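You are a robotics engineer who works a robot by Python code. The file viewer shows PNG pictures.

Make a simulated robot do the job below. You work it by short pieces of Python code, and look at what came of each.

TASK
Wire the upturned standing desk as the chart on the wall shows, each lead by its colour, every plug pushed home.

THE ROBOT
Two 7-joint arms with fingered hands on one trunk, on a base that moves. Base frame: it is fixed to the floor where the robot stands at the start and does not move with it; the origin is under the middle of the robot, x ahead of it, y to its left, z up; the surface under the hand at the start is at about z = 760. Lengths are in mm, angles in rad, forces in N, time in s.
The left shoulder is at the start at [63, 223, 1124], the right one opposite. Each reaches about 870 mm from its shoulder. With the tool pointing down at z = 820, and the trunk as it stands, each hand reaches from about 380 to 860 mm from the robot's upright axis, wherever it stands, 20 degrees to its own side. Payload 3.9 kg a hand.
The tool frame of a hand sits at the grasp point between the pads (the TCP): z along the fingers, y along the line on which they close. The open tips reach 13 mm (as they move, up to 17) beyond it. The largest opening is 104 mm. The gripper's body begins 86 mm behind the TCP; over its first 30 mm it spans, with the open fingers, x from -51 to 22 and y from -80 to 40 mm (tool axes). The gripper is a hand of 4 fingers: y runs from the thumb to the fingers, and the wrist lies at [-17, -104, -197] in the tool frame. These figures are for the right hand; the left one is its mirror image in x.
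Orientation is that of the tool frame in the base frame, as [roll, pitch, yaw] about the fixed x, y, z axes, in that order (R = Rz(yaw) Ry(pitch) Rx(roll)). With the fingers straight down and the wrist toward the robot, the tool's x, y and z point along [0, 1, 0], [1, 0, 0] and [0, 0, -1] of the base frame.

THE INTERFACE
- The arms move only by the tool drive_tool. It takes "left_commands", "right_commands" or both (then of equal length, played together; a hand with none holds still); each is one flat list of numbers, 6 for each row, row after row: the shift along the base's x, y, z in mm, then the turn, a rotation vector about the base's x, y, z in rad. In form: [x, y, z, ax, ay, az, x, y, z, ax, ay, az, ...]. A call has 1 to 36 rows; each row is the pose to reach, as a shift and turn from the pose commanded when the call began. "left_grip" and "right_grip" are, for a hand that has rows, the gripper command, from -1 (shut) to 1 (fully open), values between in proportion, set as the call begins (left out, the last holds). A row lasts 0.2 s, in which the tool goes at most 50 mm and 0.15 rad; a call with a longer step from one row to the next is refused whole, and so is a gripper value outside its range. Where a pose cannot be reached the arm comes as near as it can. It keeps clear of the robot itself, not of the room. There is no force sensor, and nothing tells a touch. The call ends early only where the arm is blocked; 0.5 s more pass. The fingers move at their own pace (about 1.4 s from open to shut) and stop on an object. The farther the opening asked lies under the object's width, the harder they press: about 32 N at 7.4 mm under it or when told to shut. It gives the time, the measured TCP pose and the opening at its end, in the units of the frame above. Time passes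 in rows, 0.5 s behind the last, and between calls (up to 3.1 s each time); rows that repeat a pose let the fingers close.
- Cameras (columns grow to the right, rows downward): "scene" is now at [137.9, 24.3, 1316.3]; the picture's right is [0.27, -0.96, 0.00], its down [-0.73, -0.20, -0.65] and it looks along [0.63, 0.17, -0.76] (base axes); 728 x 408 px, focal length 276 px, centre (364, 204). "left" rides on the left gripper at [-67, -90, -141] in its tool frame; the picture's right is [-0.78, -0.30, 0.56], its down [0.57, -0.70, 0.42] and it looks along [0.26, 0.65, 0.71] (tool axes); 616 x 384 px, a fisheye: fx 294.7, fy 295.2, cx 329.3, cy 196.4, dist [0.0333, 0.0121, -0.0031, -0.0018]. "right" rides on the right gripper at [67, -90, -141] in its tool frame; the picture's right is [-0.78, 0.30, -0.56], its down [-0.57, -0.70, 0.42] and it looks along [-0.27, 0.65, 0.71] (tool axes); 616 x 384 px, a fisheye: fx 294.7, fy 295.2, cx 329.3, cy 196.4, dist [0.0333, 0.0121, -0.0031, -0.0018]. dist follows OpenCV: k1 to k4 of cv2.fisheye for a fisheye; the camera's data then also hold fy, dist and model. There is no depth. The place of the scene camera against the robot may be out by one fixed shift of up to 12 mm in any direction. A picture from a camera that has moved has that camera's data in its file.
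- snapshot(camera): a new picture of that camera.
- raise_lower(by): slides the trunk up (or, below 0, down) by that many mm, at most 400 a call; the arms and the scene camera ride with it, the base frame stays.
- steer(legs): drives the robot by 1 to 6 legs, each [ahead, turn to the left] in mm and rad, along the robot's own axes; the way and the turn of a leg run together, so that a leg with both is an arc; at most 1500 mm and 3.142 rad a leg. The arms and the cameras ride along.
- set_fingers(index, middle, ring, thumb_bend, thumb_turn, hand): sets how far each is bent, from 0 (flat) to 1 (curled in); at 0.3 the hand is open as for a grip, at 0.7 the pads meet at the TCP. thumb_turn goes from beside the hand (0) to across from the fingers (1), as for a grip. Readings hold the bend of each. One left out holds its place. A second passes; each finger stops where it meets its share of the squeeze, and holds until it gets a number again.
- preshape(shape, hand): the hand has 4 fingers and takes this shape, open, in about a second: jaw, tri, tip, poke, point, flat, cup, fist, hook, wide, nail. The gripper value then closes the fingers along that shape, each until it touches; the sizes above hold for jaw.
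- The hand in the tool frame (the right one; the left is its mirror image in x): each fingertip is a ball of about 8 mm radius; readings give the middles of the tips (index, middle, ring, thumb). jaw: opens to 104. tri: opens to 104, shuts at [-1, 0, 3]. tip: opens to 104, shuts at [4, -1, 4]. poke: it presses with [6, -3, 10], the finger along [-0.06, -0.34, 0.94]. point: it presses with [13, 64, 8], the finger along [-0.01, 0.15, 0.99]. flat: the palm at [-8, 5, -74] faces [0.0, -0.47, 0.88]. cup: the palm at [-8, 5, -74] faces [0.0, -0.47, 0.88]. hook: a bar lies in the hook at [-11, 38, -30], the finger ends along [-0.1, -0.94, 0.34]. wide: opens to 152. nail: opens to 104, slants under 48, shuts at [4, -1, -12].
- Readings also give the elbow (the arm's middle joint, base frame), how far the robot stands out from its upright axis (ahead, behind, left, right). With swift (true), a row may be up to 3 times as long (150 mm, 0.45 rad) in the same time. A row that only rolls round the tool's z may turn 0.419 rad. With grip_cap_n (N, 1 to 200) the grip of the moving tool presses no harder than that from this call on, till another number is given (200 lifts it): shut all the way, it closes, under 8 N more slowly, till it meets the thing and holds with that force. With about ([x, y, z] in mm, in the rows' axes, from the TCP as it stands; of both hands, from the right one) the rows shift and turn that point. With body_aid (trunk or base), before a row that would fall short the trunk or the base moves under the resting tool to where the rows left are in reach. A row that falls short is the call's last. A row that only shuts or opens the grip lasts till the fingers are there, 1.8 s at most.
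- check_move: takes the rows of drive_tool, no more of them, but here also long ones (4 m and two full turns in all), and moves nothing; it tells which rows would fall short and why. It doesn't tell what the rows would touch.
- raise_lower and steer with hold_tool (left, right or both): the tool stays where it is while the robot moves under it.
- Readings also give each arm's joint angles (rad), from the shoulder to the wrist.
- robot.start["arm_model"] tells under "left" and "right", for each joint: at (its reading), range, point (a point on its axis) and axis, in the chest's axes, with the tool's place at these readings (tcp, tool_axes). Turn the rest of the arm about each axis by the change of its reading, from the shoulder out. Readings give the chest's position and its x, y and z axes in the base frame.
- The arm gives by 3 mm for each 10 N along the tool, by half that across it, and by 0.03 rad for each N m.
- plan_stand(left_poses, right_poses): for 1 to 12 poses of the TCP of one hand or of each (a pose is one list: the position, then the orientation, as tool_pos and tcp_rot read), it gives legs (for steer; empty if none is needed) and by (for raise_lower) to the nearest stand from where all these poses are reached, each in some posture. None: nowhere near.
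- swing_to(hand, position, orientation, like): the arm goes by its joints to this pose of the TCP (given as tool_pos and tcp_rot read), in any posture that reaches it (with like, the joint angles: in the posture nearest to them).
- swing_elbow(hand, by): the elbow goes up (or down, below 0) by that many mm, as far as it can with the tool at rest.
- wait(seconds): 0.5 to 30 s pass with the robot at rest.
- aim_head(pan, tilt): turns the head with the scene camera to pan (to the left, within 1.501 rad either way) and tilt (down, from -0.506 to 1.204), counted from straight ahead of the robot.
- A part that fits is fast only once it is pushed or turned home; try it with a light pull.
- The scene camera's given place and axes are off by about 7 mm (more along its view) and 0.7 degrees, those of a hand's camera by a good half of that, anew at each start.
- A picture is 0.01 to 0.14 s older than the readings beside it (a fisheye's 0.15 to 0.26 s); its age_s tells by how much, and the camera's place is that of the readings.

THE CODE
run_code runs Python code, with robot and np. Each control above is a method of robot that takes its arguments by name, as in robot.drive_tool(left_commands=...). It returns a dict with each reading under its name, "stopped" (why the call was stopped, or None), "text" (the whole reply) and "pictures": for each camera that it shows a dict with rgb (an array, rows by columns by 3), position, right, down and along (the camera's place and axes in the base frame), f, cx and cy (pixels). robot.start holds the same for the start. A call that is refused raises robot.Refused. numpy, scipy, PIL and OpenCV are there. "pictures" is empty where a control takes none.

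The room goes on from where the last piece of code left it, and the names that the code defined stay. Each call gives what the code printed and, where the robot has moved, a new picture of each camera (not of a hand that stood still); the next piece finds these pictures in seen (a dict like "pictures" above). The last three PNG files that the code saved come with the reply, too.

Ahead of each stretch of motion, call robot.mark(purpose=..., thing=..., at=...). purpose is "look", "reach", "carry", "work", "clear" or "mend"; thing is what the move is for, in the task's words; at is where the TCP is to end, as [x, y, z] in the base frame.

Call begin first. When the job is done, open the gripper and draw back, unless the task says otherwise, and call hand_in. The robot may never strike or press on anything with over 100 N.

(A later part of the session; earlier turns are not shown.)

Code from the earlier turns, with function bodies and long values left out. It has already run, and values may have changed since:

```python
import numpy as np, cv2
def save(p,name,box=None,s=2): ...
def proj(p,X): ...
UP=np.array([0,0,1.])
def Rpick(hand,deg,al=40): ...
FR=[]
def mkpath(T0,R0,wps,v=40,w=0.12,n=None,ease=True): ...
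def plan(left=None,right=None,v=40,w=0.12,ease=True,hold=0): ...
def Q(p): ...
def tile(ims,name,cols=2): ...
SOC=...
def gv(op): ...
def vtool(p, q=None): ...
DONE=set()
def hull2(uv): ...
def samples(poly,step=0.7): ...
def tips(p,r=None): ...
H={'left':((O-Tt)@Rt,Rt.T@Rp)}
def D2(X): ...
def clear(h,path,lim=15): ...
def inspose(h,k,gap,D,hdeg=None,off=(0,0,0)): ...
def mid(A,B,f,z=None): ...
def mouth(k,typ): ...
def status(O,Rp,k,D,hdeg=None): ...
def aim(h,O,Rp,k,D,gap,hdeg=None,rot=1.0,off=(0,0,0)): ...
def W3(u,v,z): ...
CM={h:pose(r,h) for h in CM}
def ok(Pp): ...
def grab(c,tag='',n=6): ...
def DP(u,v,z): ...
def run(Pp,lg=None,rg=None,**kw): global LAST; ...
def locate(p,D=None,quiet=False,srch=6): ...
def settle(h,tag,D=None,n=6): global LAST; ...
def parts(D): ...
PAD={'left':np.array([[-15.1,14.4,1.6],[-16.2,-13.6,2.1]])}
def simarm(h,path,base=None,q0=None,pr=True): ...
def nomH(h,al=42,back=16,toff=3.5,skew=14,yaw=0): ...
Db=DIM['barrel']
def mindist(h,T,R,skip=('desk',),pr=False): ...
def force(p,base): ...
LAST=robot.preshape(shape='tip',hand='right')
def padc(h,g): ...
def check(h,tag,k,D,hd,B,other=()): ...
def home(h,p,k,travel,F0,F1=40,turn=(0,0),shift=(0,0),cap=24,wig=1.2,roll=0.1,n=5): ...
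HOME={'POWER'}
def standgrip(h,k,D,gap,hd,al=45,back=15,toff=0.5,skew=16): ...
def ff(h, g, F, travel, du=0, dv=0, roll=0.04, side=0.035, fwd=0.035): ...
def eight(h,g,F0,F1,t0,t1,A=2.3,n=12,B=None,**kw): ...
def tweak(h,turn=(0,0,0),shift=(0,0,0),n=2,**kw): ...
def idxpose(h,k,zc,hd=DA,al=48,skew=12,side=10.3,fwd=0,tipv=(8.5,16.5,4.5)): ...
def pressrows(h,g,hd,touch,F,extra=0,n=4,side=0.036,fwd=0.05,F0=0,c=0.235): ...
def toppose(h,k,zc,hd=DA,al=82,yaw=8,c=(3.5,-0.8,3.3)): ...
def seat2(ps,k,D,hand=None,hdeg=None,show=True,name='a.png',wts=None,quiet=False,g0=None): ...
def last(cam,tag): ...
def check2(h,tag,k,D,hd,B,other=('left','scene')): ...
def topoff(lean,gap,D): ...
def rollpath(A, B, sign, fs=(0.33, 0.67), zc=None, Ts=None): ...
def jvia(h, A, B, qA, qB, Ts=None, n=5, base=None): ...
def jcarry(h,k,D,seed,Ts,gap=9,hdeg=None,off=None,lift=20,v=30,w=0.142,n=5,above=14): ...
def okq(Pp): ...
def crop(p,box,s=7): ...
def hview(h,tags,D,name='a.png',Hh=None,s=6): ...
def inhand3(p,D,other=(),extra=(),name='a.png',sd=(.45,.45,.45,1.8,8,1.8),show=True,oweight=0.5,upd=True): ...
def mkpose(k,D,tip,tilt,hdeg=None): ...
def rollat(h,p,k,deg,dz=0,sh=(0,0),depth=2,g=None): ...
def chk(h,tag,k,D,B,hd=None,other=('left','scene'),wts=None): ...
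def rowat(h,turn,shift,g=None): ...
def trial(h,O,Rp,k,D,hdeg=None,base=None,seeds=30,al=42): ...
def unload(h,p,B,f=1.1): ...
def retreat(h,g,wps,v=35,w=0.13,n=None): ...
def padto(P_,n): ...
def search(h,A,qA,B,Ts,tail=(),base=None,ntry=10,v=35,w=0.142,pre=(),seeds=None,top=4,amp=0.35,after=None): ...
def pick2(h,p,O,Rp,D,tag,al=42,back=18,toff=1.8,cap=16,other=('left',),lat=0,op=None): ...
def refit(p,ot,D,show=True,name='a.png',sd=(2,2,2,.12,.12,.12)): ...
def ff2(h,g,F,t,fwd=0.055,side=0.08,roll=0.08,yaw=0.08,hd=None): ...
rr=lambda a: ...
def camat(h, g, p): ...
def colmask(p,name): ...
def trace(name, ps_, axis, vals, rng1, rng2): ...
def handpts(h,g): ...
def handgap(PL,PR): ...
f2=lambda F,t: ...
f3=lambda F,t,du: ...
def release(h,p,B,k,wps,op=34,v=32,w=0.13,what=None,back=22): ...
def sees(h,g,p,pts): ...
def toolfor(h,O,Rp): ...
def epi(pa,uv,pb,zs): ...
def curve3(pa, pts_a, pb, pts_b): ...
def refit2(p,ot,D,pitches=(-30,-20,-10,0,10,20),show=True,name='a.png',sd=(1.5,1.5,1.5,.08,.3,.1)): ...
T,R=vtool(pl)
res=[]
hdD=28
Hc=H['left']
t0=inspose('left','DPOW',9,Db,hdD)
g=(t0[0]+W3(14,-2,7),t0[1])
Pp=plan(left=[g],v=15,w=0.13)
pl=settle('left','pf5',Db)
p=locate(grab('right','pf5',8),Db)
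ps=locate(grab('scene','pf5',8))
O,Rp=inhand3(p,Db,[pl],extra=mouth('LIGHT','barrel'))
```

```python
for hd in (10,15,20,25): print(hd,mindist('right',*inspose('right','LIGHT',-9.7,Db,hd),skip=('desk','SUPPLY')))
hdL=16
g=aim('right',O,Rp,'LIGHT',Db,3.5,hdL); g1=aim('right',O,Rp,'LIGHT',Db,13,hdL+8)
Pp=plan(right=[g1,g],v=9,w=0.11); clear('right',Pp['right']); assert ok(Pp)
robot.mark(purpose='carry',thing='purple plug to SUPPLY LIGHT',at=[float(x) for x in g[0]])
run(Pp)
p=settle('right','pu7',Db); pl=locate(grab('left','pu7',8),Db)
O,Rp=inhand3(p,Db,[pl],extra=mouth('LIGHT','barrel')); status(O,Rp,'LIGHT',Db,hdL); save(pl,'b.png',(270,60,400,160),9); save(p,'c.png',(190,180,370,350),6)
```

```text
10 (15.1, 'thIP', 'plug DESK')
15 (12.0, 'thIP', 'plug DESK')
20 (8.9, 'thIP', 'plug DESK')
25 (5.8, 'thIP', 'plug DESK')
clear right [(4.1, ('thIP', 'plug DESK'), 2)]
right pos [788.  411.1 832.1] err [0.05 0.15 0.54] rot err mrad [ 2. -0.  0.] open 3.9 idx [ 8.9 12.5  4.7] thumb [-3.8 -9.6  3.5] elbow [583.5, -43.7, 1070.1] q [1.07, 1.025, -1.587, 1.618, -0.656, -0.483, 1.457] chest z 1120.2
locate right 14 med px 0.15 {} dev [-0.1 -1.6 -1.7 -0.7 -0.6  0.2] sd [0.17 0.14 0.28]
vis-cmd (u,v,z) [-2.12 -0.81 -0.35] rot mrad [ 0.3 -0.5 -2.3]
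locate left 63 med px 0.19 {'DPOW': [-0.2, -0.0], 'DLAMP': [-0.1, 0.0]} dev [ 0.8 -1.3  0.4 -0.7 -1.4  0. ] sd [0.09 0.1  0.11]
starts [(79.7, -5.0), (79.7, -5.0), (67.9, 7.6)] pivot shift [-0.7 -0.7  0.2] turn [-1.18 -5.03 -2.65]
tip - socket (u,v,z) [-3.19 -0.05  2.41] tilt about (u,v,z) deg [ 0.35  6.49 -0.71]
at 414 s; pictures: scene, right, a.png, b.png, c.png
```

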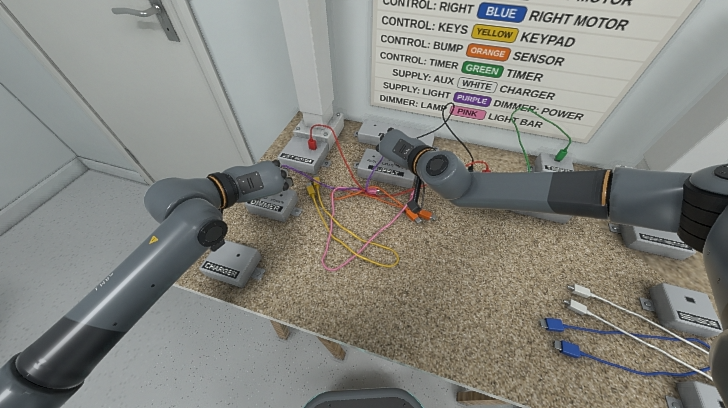

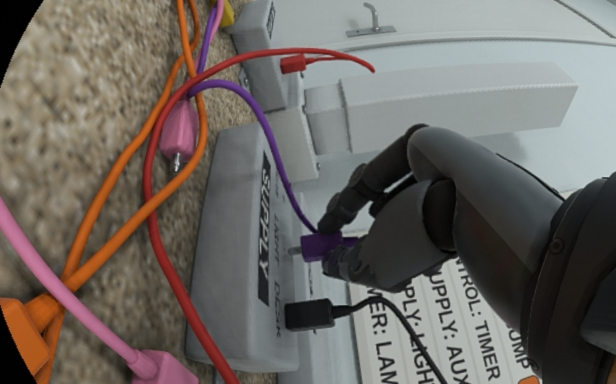

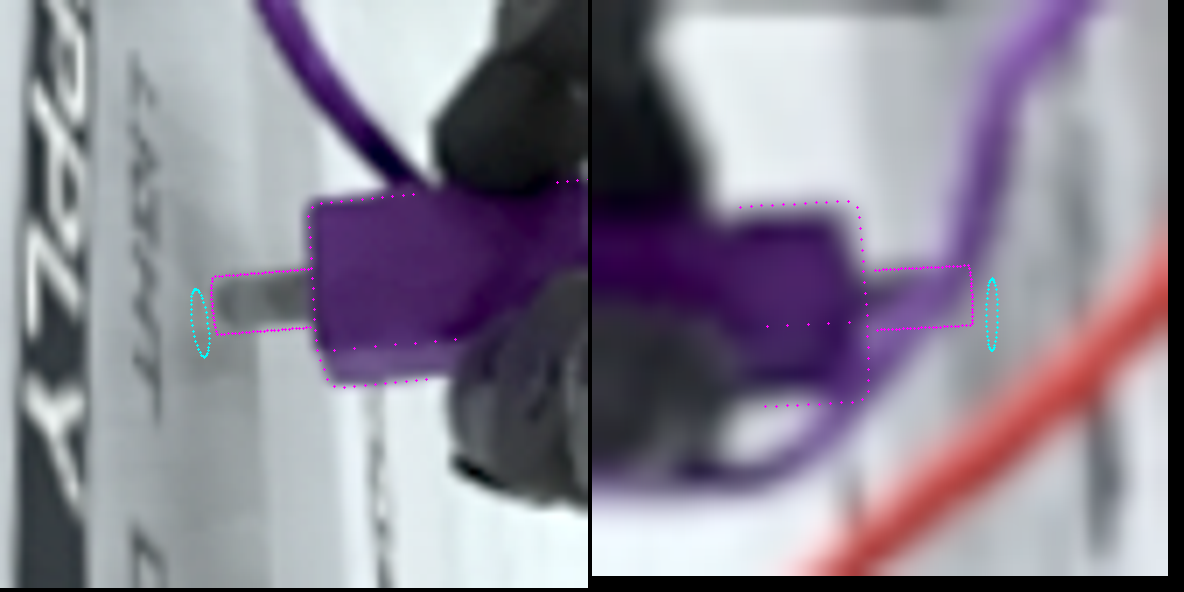

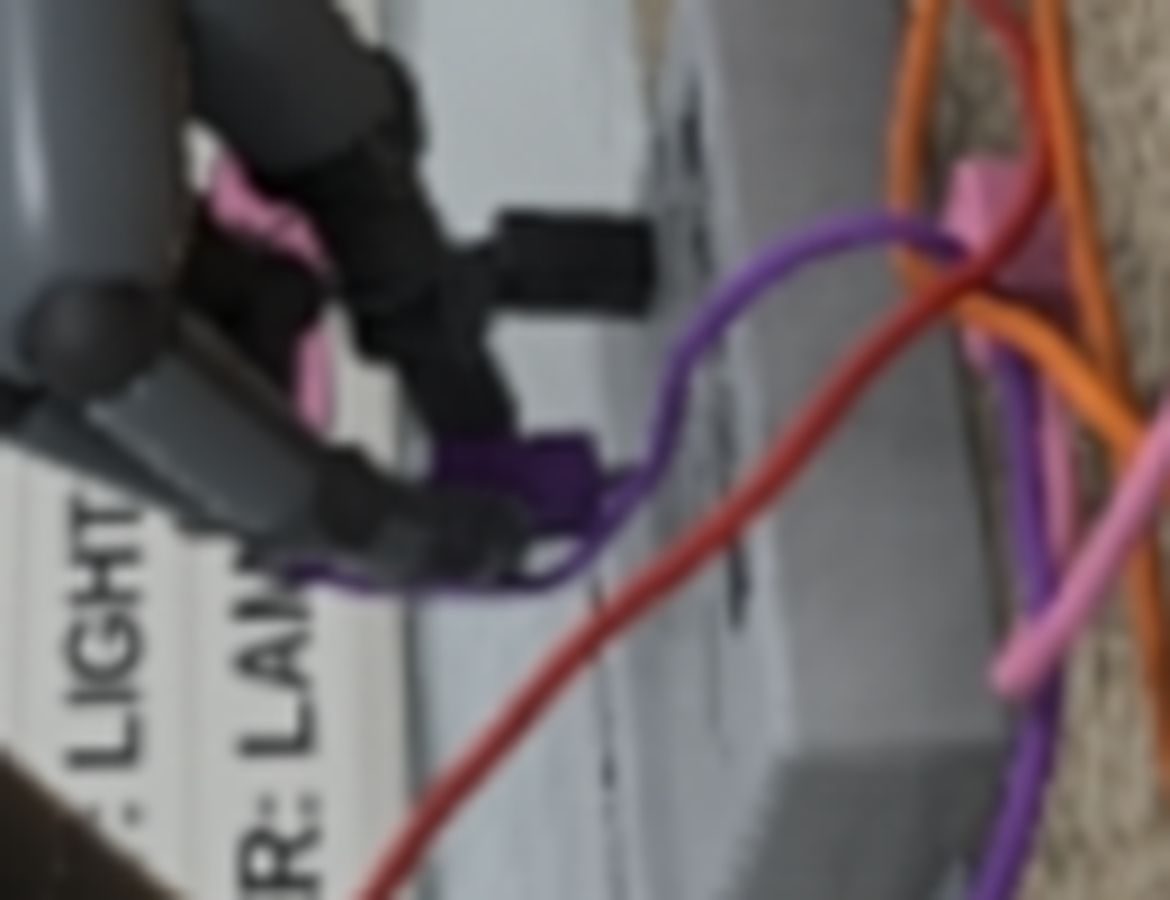

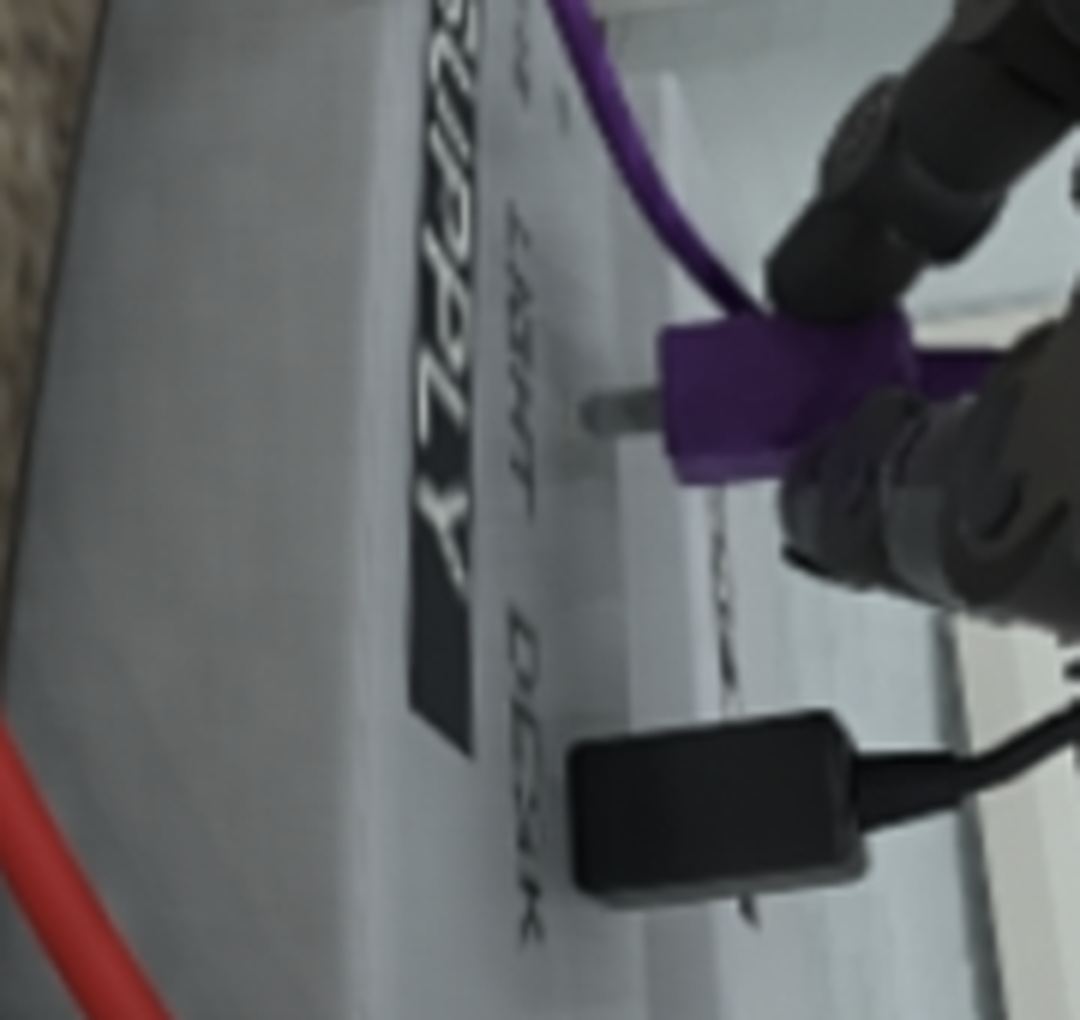

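```python
c=curve3(p,[(272,140),(280,168),(288,192),(298,212),(306,224),(314,232)],pl,[(366,85),(356,89),(346,99),(343,111),(337,118),(331,125),(322,126),(310,125)])
g=aim('right',O,Rp,'LIGHT',Db,2.0,hdL,rot=0.85)
run(plan(right=[g],v=4,w=0.05))
p=settle('right','pu8',Db); pl=locate(grab('left','pu8',8),Db)
O,Rp=inhand3(p,Db,[pl],extra=mouth('LIGHT','barrel')); status(O,Rp,'LIGHT',Db,hdL)
```

```text
(272, 140) [767.3 342.1 810.4] t 2.5 0.1
(280, 168) [786.5 338.7 809.9] t 3.1 0.0
(288, 192) [802.5 333.  810.5] t 3.4 0.2
(298, 212) [819.5 329.  812.8] t 4.0 0.1
(306, 224) [832.3 327.1 815.5] t 4.5 0.1
(314, 232) [843.5 326.5 819. ] t 5.0 0.0
right pos [788.2 411.1 830.8] err [-0.01 -0.07 -0.18] rot err mrad [-2. -3. -2.] open 4.7 idx [ 8.9 12.5  4.7] thumb [-5.6 -8.8  2.4] elbow [581.1, -46.3, 1064.0] q [1.026, 1.005, -1.56, 1.597, -0.78, -0.532, 1.464] chest z 1120.2
locate right 11 med px 0.18 {} dev [-0.2 -1.8 -2.4  1.1 -0.9 -1.2] sd [0.14 0.14 0.17]
vis-cmd (u,v,z) [-1.33 -1.03 -0.77] rot mrad [-1.7 -1.1 -4.1]
locate left 62 med px 0.2 {'DPOW': [-0.2, -0.0], 'DLAMP': [-0.0, 0.0]} dev [ 0.8 -1.3  0.4 -0.6 -1.4  0.2] sd [0.09 0.11 0.11]
starts [(86.5, -1.3), (86.5, -1.3), (86.5, -1.3)] pivot shift [-1.1  -0.52  0.07] turn [-1.14 -1.25 -0.86]
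tip - socket (u,v,z) [ 2.85 -1.04  2.47] tilt about (u,v,z) deg [-1.32 -3.05 -0.24]
at 416 s; pictures: scene, right, a.png
```

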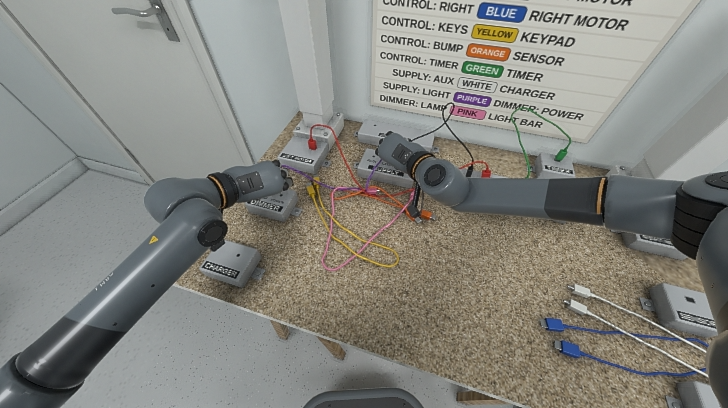

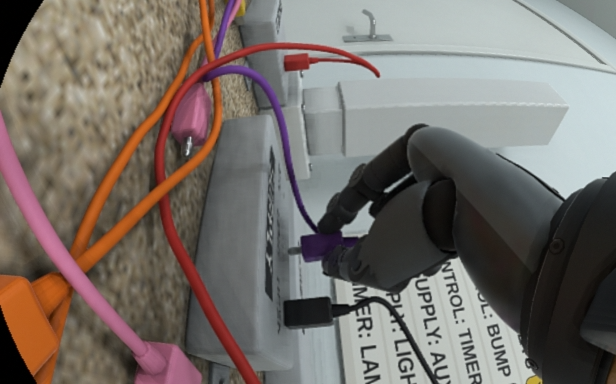

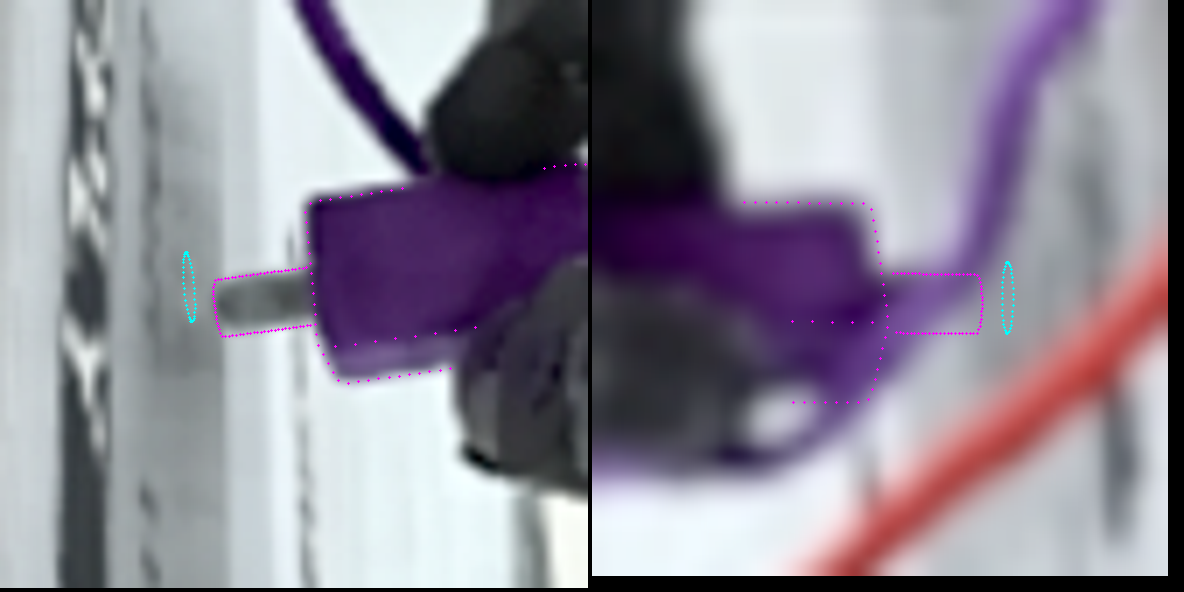

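```python
ims=[]
for tg_ in ('pu7','pu8'):
    x=last('right',tg_); q=Q(x); box=(255,195,345,345); s=8; im=crop(x,box,s).astype(float); im=(np.clip(im/im.max(),0,1)**0.8*255).astype(np.uint8).copy()
    def dot(X,c): u=(proj(q,X)+.5-box[:2])*s; cv2.circle(im,(int(round(u[0])),int(round(u[1]))),1,c,-1)
    for k in ('LIGHT','AUX','DESK'):
        for X in mouth(k,'barrel'): dot(X,(0,255,255))
    ims.append(im)
    Od,Rd,gd,ld=seat2([x],'DESK',Db,None,None,show=False)
    for u in samples(hull2(proj(q,Od+parts(Db)[0]@Rd.T)))[0]: u=(u+.5-box[:2])*s; cv2.circle(im,(int(round(u[0])),int(round(u[1]))),1,(255,0,255),-1)
tile(ims,'a.png')
ims=[]
for tg_ in ('pf5','pu7','pu8'):
    x=last('left',tg_); box=(305,95,360,140); s=11; im=crop(x,box,s).copy(); q=Q(x)
    for k in ('LIGHT','AUX','DESK'):
        for X in mouth(k,'barrel')[::3]: u=(proj(q,X)+.5-box[:2])*s; cv2.circle(im,(int(round(u[0])),int(round(u[1]))),1,(0,255,255),-1)
    ims.append(im)
tile(ims,'b.png',3)
```

```text
DESK pu7 GAP 0.59 offset [-0.03  0.01] lean [ 0.18 -1.44  4.88] score 68
DESK pu8 GAP 0.37 offset [-0.02  0.01] lean [ 0.13 -3.14  5.6 ] score 69
at 416 s; pictures: a.png, b.png
```

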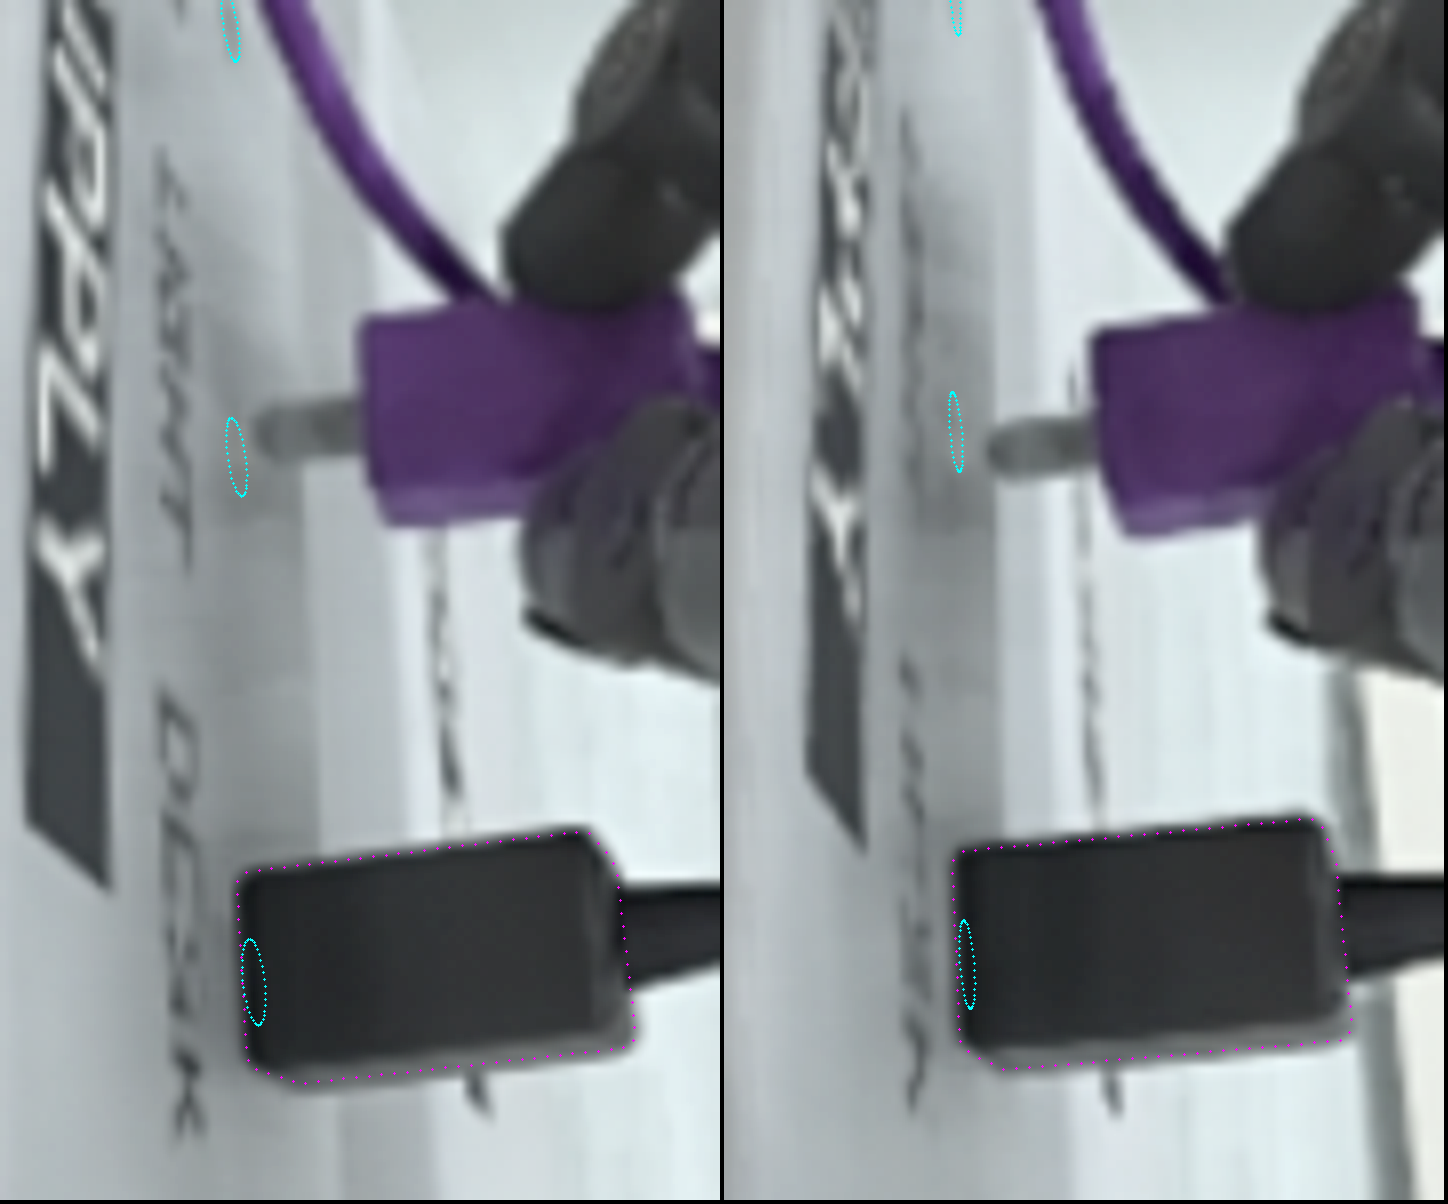

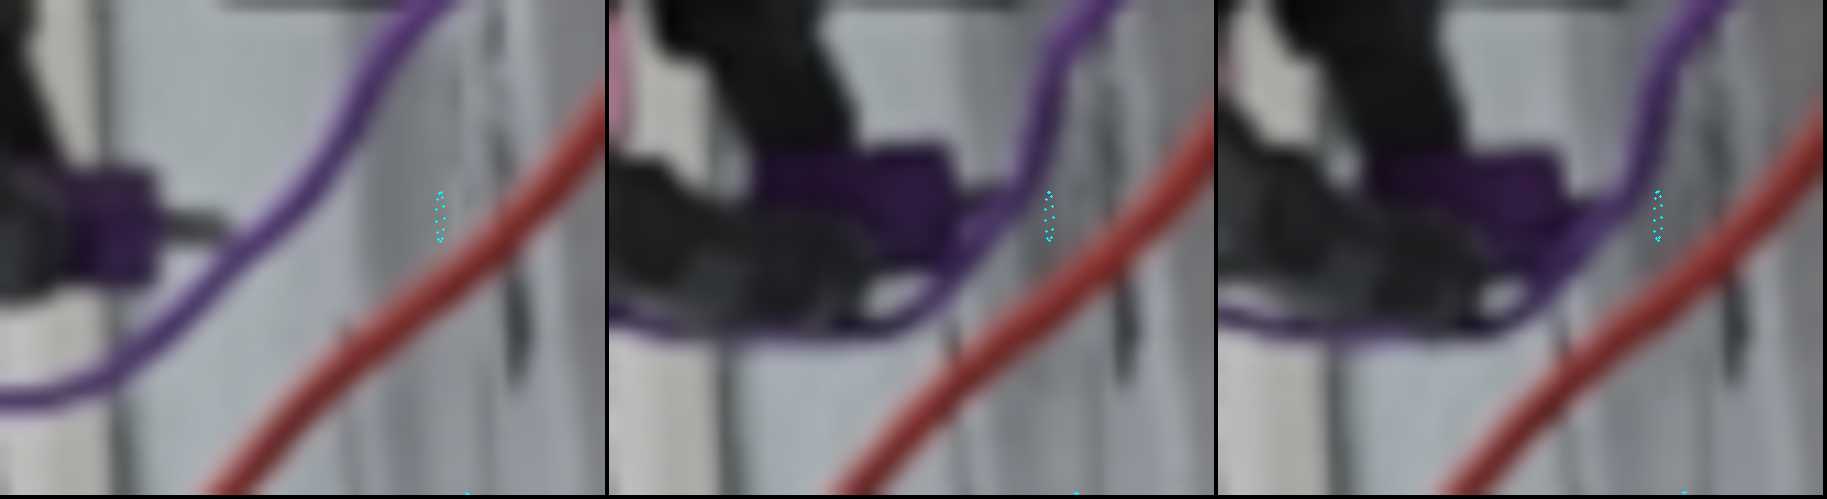

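```python
Oa=O+W3(-0.7,-0.35,0)
g1=aim('right',Oa,Rp,'LIGHT',Db,1.2,hdL,rot=0.7); g2=(g1[0]-UP*4.7,g1[1]); gE=(g1[0]-UP*(1.2+9.7),g1[1])
robot.mark(purpose='work',thing='push the purple plug into SUPPLY LIGHT',at=[float(x) for x in gE[0]])
run({'right':[g1,g1,mid(g1,g2,.5),g2]})
p=settle('right','pu9',Db); F=force(p,(-1.6,-0.95,-0.5)); pl=locate(grab('left','pu9',8),Db)
O,Rp=inhand3(p,Db,[pl],extra=mouth('LIGHT','barrel')); status(O,Rp,'LIGHT',Db,hdL)
```

```text
right pos [787.2 412.7 826.1] err [0.11 0.77 0.95] rot err mrad [3. 1. 3.] open 4.7 idx [ 8.9 12.5  4.7] thumb [-5.6 -8.8  2.4] elbow [580.9, -46.4, 1055.7] q [1.011, 1.004, -1.538, 1.581, -0.798, -0.49, 1.508] chest z 1120.3
locate right 13 med px 0.16 {} dev [ 0.1 -2.  -1.4  1.6 -1.  -0.5] sd [0.13 0.14 0.17]
vis-cmd (u,v,z) [-2.09 -0.32  0.81] rot mrad [2.9 0.9 1.5]
give [-0.49  0.63  1.31] force on hand (u,v,z) [-0.  5.  7.]
locate left 59 med px 0.18 {'DPOW': [-0.1, -0.1], 'DLAMP': [-0.1, 0.1]} dev [ 0.6 -1.4  0.5 -0.4 -1.3  0.5] sd [0.09 0.11 0.11]
starts [(81.4, 5.7), (81.4, 5.6), (81.2, 5.2)] pivot shift [-0.89 -0.26  0.17] turn [-1.47  5.68 -1.29]
tip - socket (u,v,z) [ 3.14  1.7  -1.42] tilt about (u,v,z) deg [ 1.29 -7.6   0.65]
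at 419 s; pictures: scene, right, a.png
```

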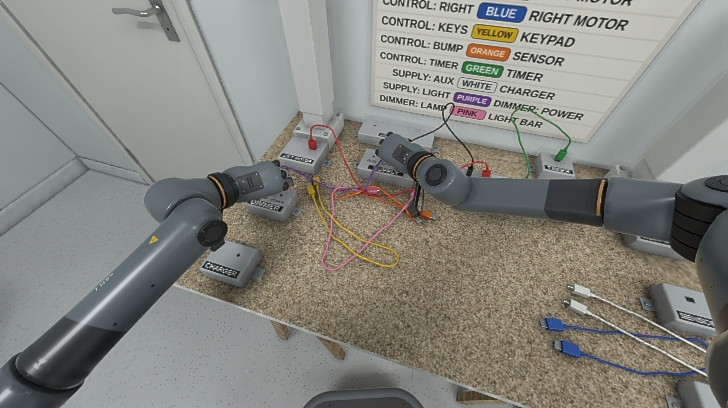

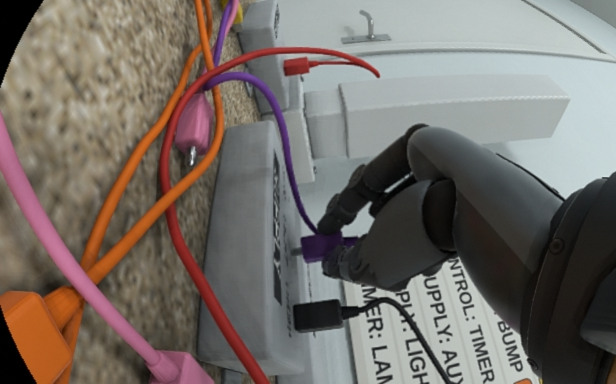

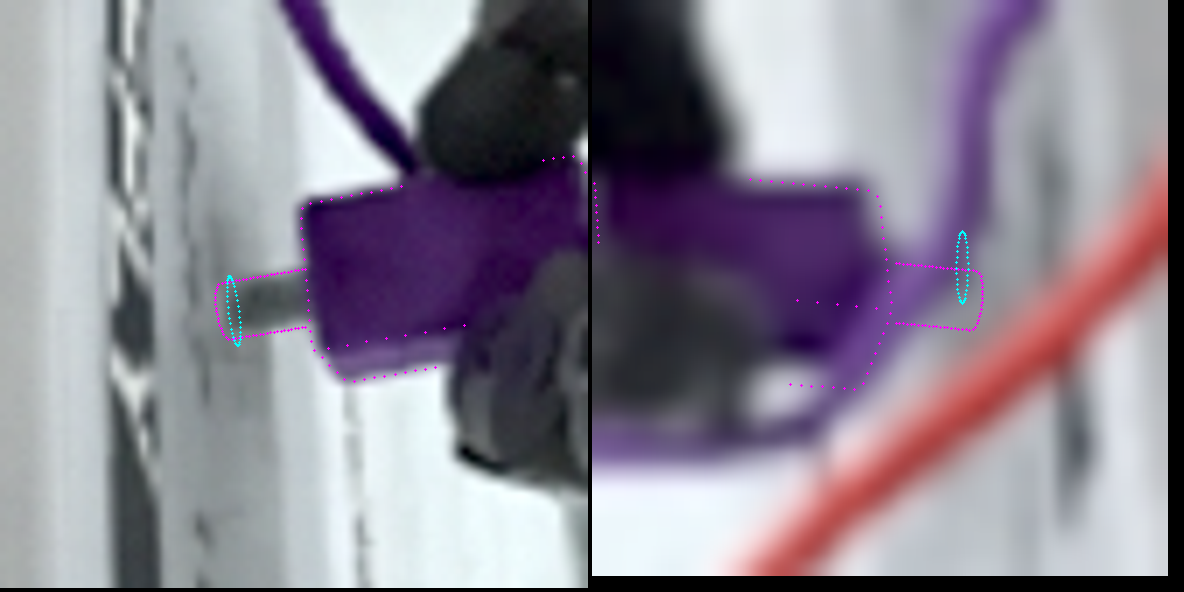

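```python
print('pads',[(D2(q)-D2(SOC['LIGHT'])).round(1) for q in tips(p,p['r'])[::3]])
O,Rp,gap,lean=seat2([p],'LIGHT',Db,'right',hdL)
T,R=vtool(p); print(D2(padc('right',(T,R)))-D2(SOC['LIGHT']),PAD['right'])
```

```text
pads [array([-7. , 12. , 23.5]), array([ -2.2, -13.2,  26.5])]
LIGHT pu9 GAP 8.04 offset [-0.04  0.03] lean [-2.41 -0.56  3.66] score 64
[-6.4  -2.79 22.05] [[-18.29 -13.64   3.84]
 [-19.03  14.18   4.18]]
at 419 s; pictures: a.png
```

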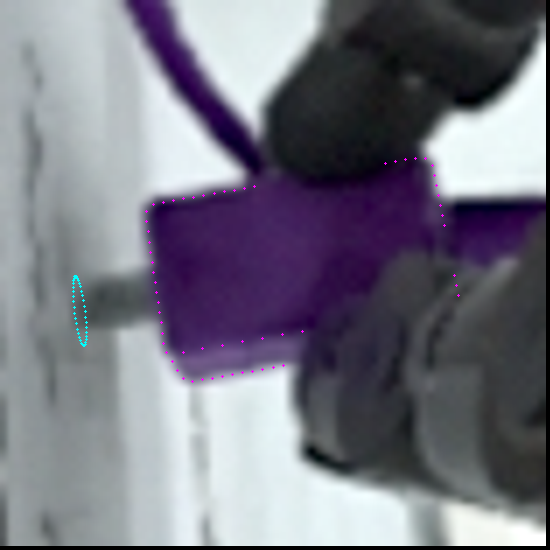

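```python
def pushrows(h,gE,hd,F0=10,F1=32,n=8,amp=1.2,ang=1.6,k=0.2,lead=2,ph=0,**kw):
    rows=[]; A=CM[h]; B=ff2(h,gE,F0,k*F0,hd=hd,**kw)
    rows+=[mid(A,B,(i+1)/lead) for i in range(lead)]
    for i in range(n):
        F=F0+(F1-F0)*min(1,(i+1)/(n*.7)); g=ff2(h,gE,F,k*F,hd=hd,**kw); a=ph+np.pi/2*i; s=np.array([np.cos(a),np.sin(a)])
        rows.append(rowat(h,(-s[1]*ang,s[0]*ang,0),(s[0]*amp,s[1]*amp,0),g))
    g=ff2(h,gE,F1,k*F1,hd=hd,**kw); return rows+[g,g]
gE=rowat('right',(1.0,0,0),(0.3,-0.4,0),gE)
rows=pushrows('right',gE,hdL,F1=30); clear('right',rows,10)
run({'right':rows})
BR=(-1.8,-0.95,-0.5)
p,O,Rp,gap,lean=chk('right','pu10','LIGHT',Db,BR,hdL,other=('left',),wts=[1,.15])
```

```text
clear right [(-2.4, ('thIP', 'SUPPLY'), 9), (7.1, ('thIP', 'plug DESK'), 6), (9.8, ('thMCP', 'SUPPLY'), 8)]
right pos [787.1 411.1 819.3] err [-2.62  1.7   6.4 ] rot err mrad [13. -6.  6.] open 3.1 idx [ 8.9 12.5  4.7] thumb [-5.3 -7.1  2.1] elbow [575.9, -45.5, 1043.7] q [0.956, 0.977, -1.503, 1.546, -0.887, -0.538, 1.609] chest z 1120.1
locate right 9 med px 0.17 {} dev [ 0.6 -2.3 -1.5  0.8  0.  -0.2] sd [0.16 0.15 0.17]
vis-cmd (u,v,z) [-3.63  0.9   5.58] rot mrad [10.7 -6.9  3.5]
give [-1.83  1.85  6.08] force on hand (u,v,z) [ 0. 15. 31.]
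pads [array([-5.6, 10.6, 17.1]), array([ -2. , -13.4,  19.1])]
LIGHT pu10 GAP 2.53 offset [-0.01  0.01] lean [-0.6   0.87  2.56] score 63
at 422 s; pictures: scene, right, a.png
```

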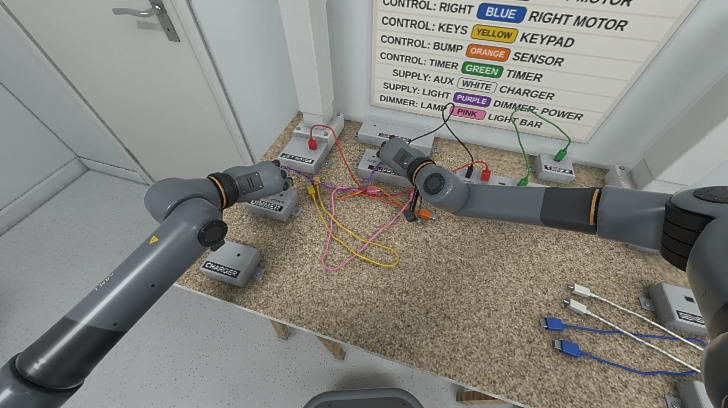

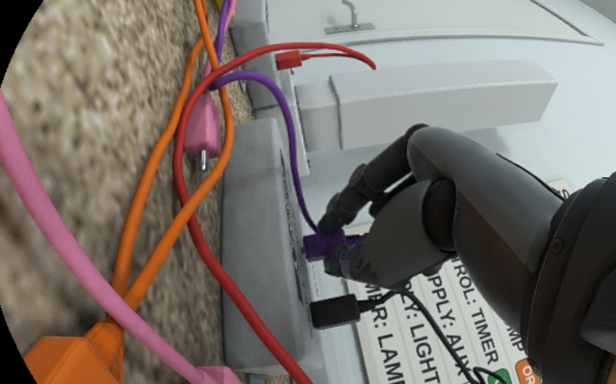

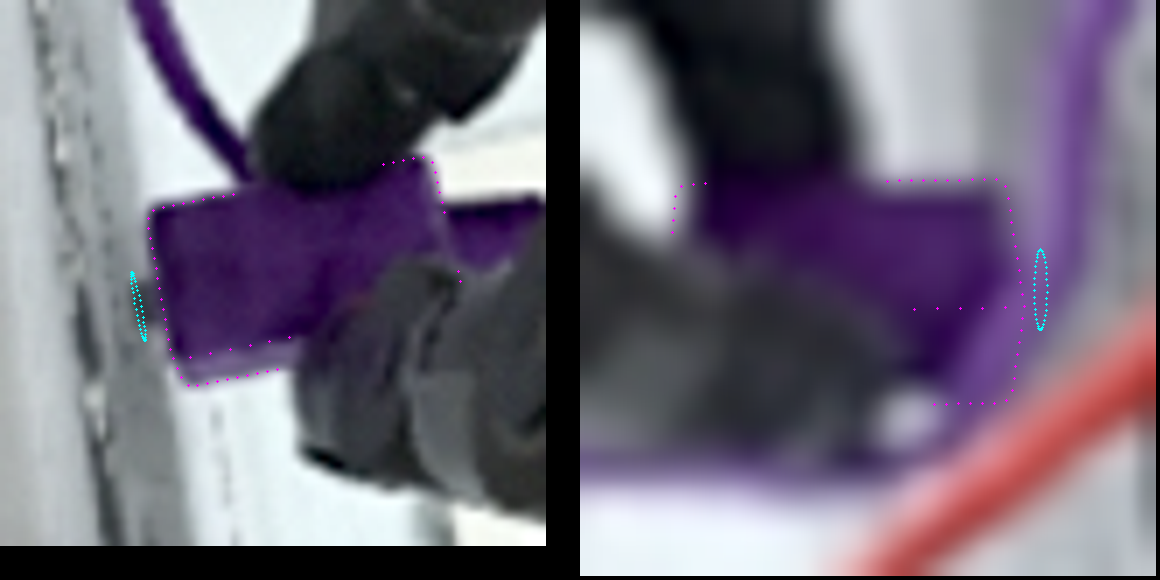

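```python
print(mindist('right',*vtool(p)))
gE2=(gE[0]-UP*1.8,gE[1])
rows=pushrows('right',gE2,hdL,F0=26,F1=32,n=8,amp=1.3,ang=1.8,lead=0,ph=np.pi/4)
run({'right':rows})
p,O,Rp,gap,lean=chk('right','pu11','LIGHT',Db,BR,hdL,other=('left',),wts=[1,.15]); print(mindist('right',*vtool(p)))
```

```text
(3.5, 'thIP', 'SUPPLY')
right pos [787.2 410.8 817.2] err [-2.67  1.54  6.5 ] rot err mrad [12. -5.  3.] open 3.1 idx [ 8.9 12.5  4.7] thumb [-4.8 -8.   3.1] elbow [580.4, -43.3, 1038.0] q [0.941, 0.97, -1.487, 1.541, -0.887, -0.534, 1.597] chest z 1120.1
locate right 10 med px 0.18 {} dev [ 0.1 -1.6 -1.6  1.1 -1.   0.1] sd [0.13 0.14 0.15]
vis-cmd (u,v,z) [-3.77  0.71  5.5 ] rot mrad [ 7.9 -6.9  2.2]
give [-1.97  1.66  6.  ] force on hand (u,v,z) [-0. 14. 30.]
pads [array([-5.6, 10.3, 14.8]), array([ -1.7, -14.1,  15.5])]
LIGHT pu11 GAP 0.32 offset [ 0.05 -0.03] lean [-0.54  1.3   1.17] score 60
(1.2, 'thIP', 'SUPPLY')
at 425 s; pictures: scene, a.png
```

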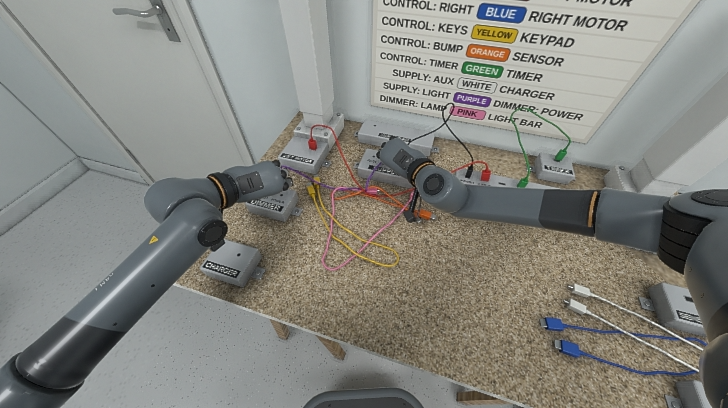

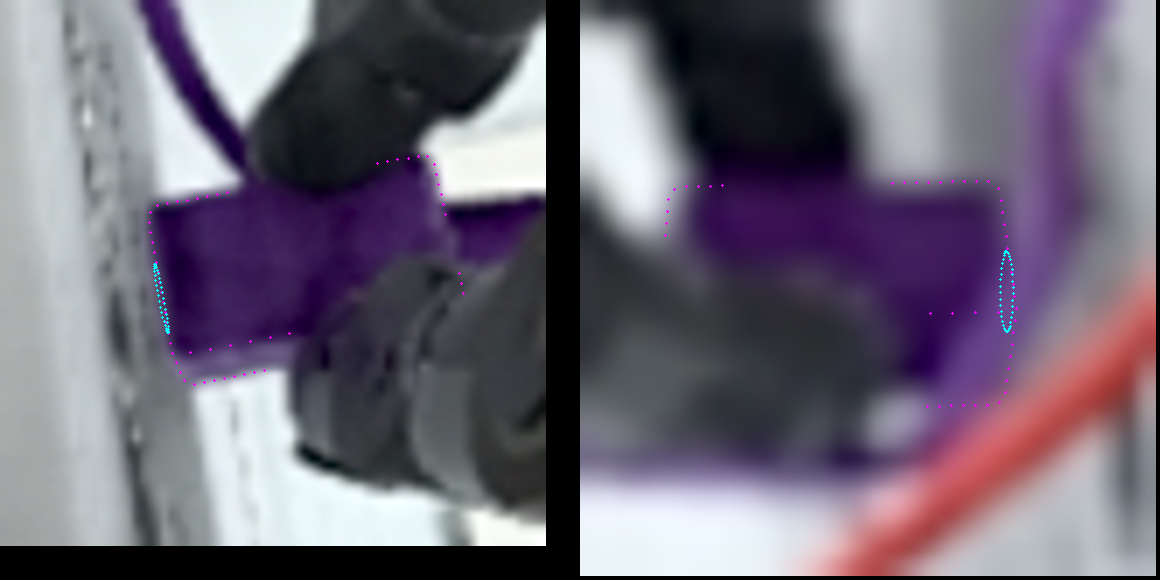

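```python
pr_=last('right','pu3')
for T,d,al in ((DP(640,350,850),175,30),(DP(660,360,860),160,30),(DP(640,370,850),190,35),(DP(670,370,870),150,42)):
    g_=(T,Rpick('right',d,al)); print(sees('right',g_,pr_,[SOC['DPOW']+UP*10,DP(755,305,775)]),handgap([CM['left']],[g_]))
gH=(DP(645,362,858),Rpick('right',185,35))
g=unload('right',p,BR,0.95); g=(g[0]+W3(0,2,0),g[1]); z=g[1][:,2]; a=z*[1,1,0]; a/=np.linalg.norm(a); print(D2(a))
b=(g[0]-a*18+UP*5+W3(0,2,0),g[1]); m1=mid(b,gH,.15); m1=(DP(775,300,865),m1[1]); m2=mid(b,gH,.6); m2=(DP(700,330,885),m2[1])
P0=[g,g]+mkpath(*g,[b],9,.13,ease=False)+mkpath(*b,[m1,m2,gH],32,.135)
clear('right',P0[2:],12); simarm('right',P0); print(len(P0),okq({'right':P0}),handgap([CM['left']]*len(P0),P0))
```

```text
[([339.0, 132.0], 343), ([453.0, 352.0], 271)] 82
[([281.0, 143.0], 337), ([438.0, 336.0], 280)] 83
[([378.0, 151.0], 326), ([446.0, 410.0], 250)] 59
[([263.0, 181.0], 341), ([460.0, 330.0], 275)] 86
[ 0.98  0.21 -0.  ]
clear right [(3.4, ('thIP', 'SUPPLY'), 0)]
right fail [] margin 0.10 worst (72, 'fore', 'desk', 0) end q [ 1.85  0.63 -2.47  1.41  0.5   0.89  1.78] elbow [ 579.  113. 1221.]
19 True 71
at 425 s; pictures: scene
```

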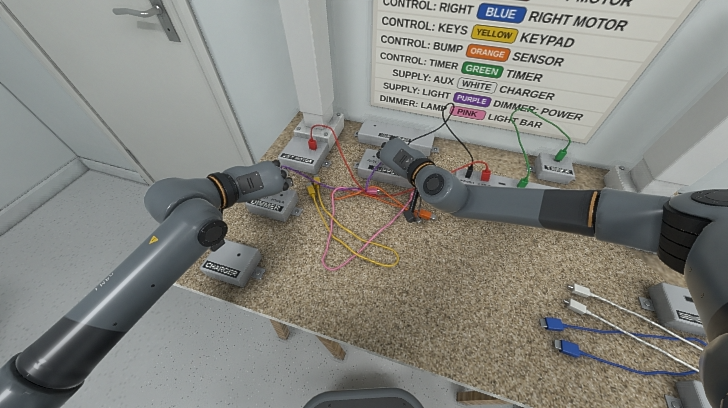

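```python
gH=(DP(585,355,848),Rpick('right',180,36)); print(sees('right',gH,pr_,[SOC['DPOW']+UP*10,DP(755,305,775)]),handgap([CM['left']],[gH]))
m1=mid(b,gH,.08); m1=(DP(775,298,868),m1[1]); m2=mid(b,gH,.45); m2=(DP(670,310,885),m2[1])
P0=[g,g]+mkpath(*g,[b],9,.13,ease=False)+mkpath(*b,[m1,m2,gH],32,.135)
clear('right',P0[2:],12); simarm('right',P0); r=okq({'right':P0}); print(len(P0),r,handgap([CM['left']]*len(P0),P0)); assert r is True
robot.mark(purpose='clear',thing='let go of the purple plug in SUPPLY LIGHT',at=[float(x) for x in gH[0]])
run(plan(right=[g],v=6,ease=False)); run({'right':P0},rg=gv(23)); DONE.add('LIGHT'); HOME.add('LIGHT')
p=settle('right','pf6'); pl=locate(grab('left','pf6',8),Db); ps=locate(grab('scene','pf6',8))
save(p,'b.png',s=2.5); save(pl,'c.png',s=2.5); seat2([pl,ps],'LIGHT',Db,None,hdL)
```

```text
[([403.0, 143.0], 341), ([525.0, 367.0], 282)] 63
clear right [(3.4, ('thIP', 'SUPPLY'), 0)]
right fail [] margin 0.10 worst (72, 'fore', 'desk', 0) end q [ 1.92  0.72 -2.47  1.75  0.64  0.64  1.64] elbow [ 577.   90. 1245.]
19 True 63
right pos [787.8 411.6 816.9] err [ 0.24 -0.97  0.5 ] rot err mrad [ 3. -3. -1.] open 3.0 idx [ 7.5 13.   4.5] thumb [-5.4 -8.8  2.7] elbow [578.6, -44.6, 1040.3] q [0.948, 0.972, -1.492, 1.553, -0.853, -0.539, 1.569] chest z 1120.4
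right pos [535.7 426.8 848.4] err [0.77 0.06 0.4 ] rot err mrad [-3.  5. -1.] open 24.0 idx [ 7.7 19.   4.4] thumb [ -0.2 -20.7   3.2] elbow [578.3, 96.3, 1254.0] q [1.946, 0.705, -2.491, 1.77, 0.695, 0.648, 1.613] chest z 1120.9
locate right 91 med px 0.09 1 dev [-0.1 -1.2  0.7 -1.7  0.8  0. ] sd [0.32 0.21 0.15]
vis-cmd (u,v,z) [-4.29 -0.83  2.03] rot mrad [-3.4  4.5 -0.3]
locate left 53 med px 0.18 {'DPOW': [-0.2, -0.1], 'DLAMP': [-0.0, 0.1]} dev [-0.8 -1.2 -0.1 -0.3  0.4  1.1] sd [0.1  0.11 0.12]
locate scene 448 med px 0.06 0 dev [ 1.1 -1.8 -0.4  0.5 -0.3  1.1] sd [0.26 0.26 0.17]
LIGHT pf6 GAP 0.41 offset [-0.   -0.01] lean [-0.62 -1.49  2.8 ] score 54
at 431 s; pictures: scene, right, b.png, c.png, a.png
```

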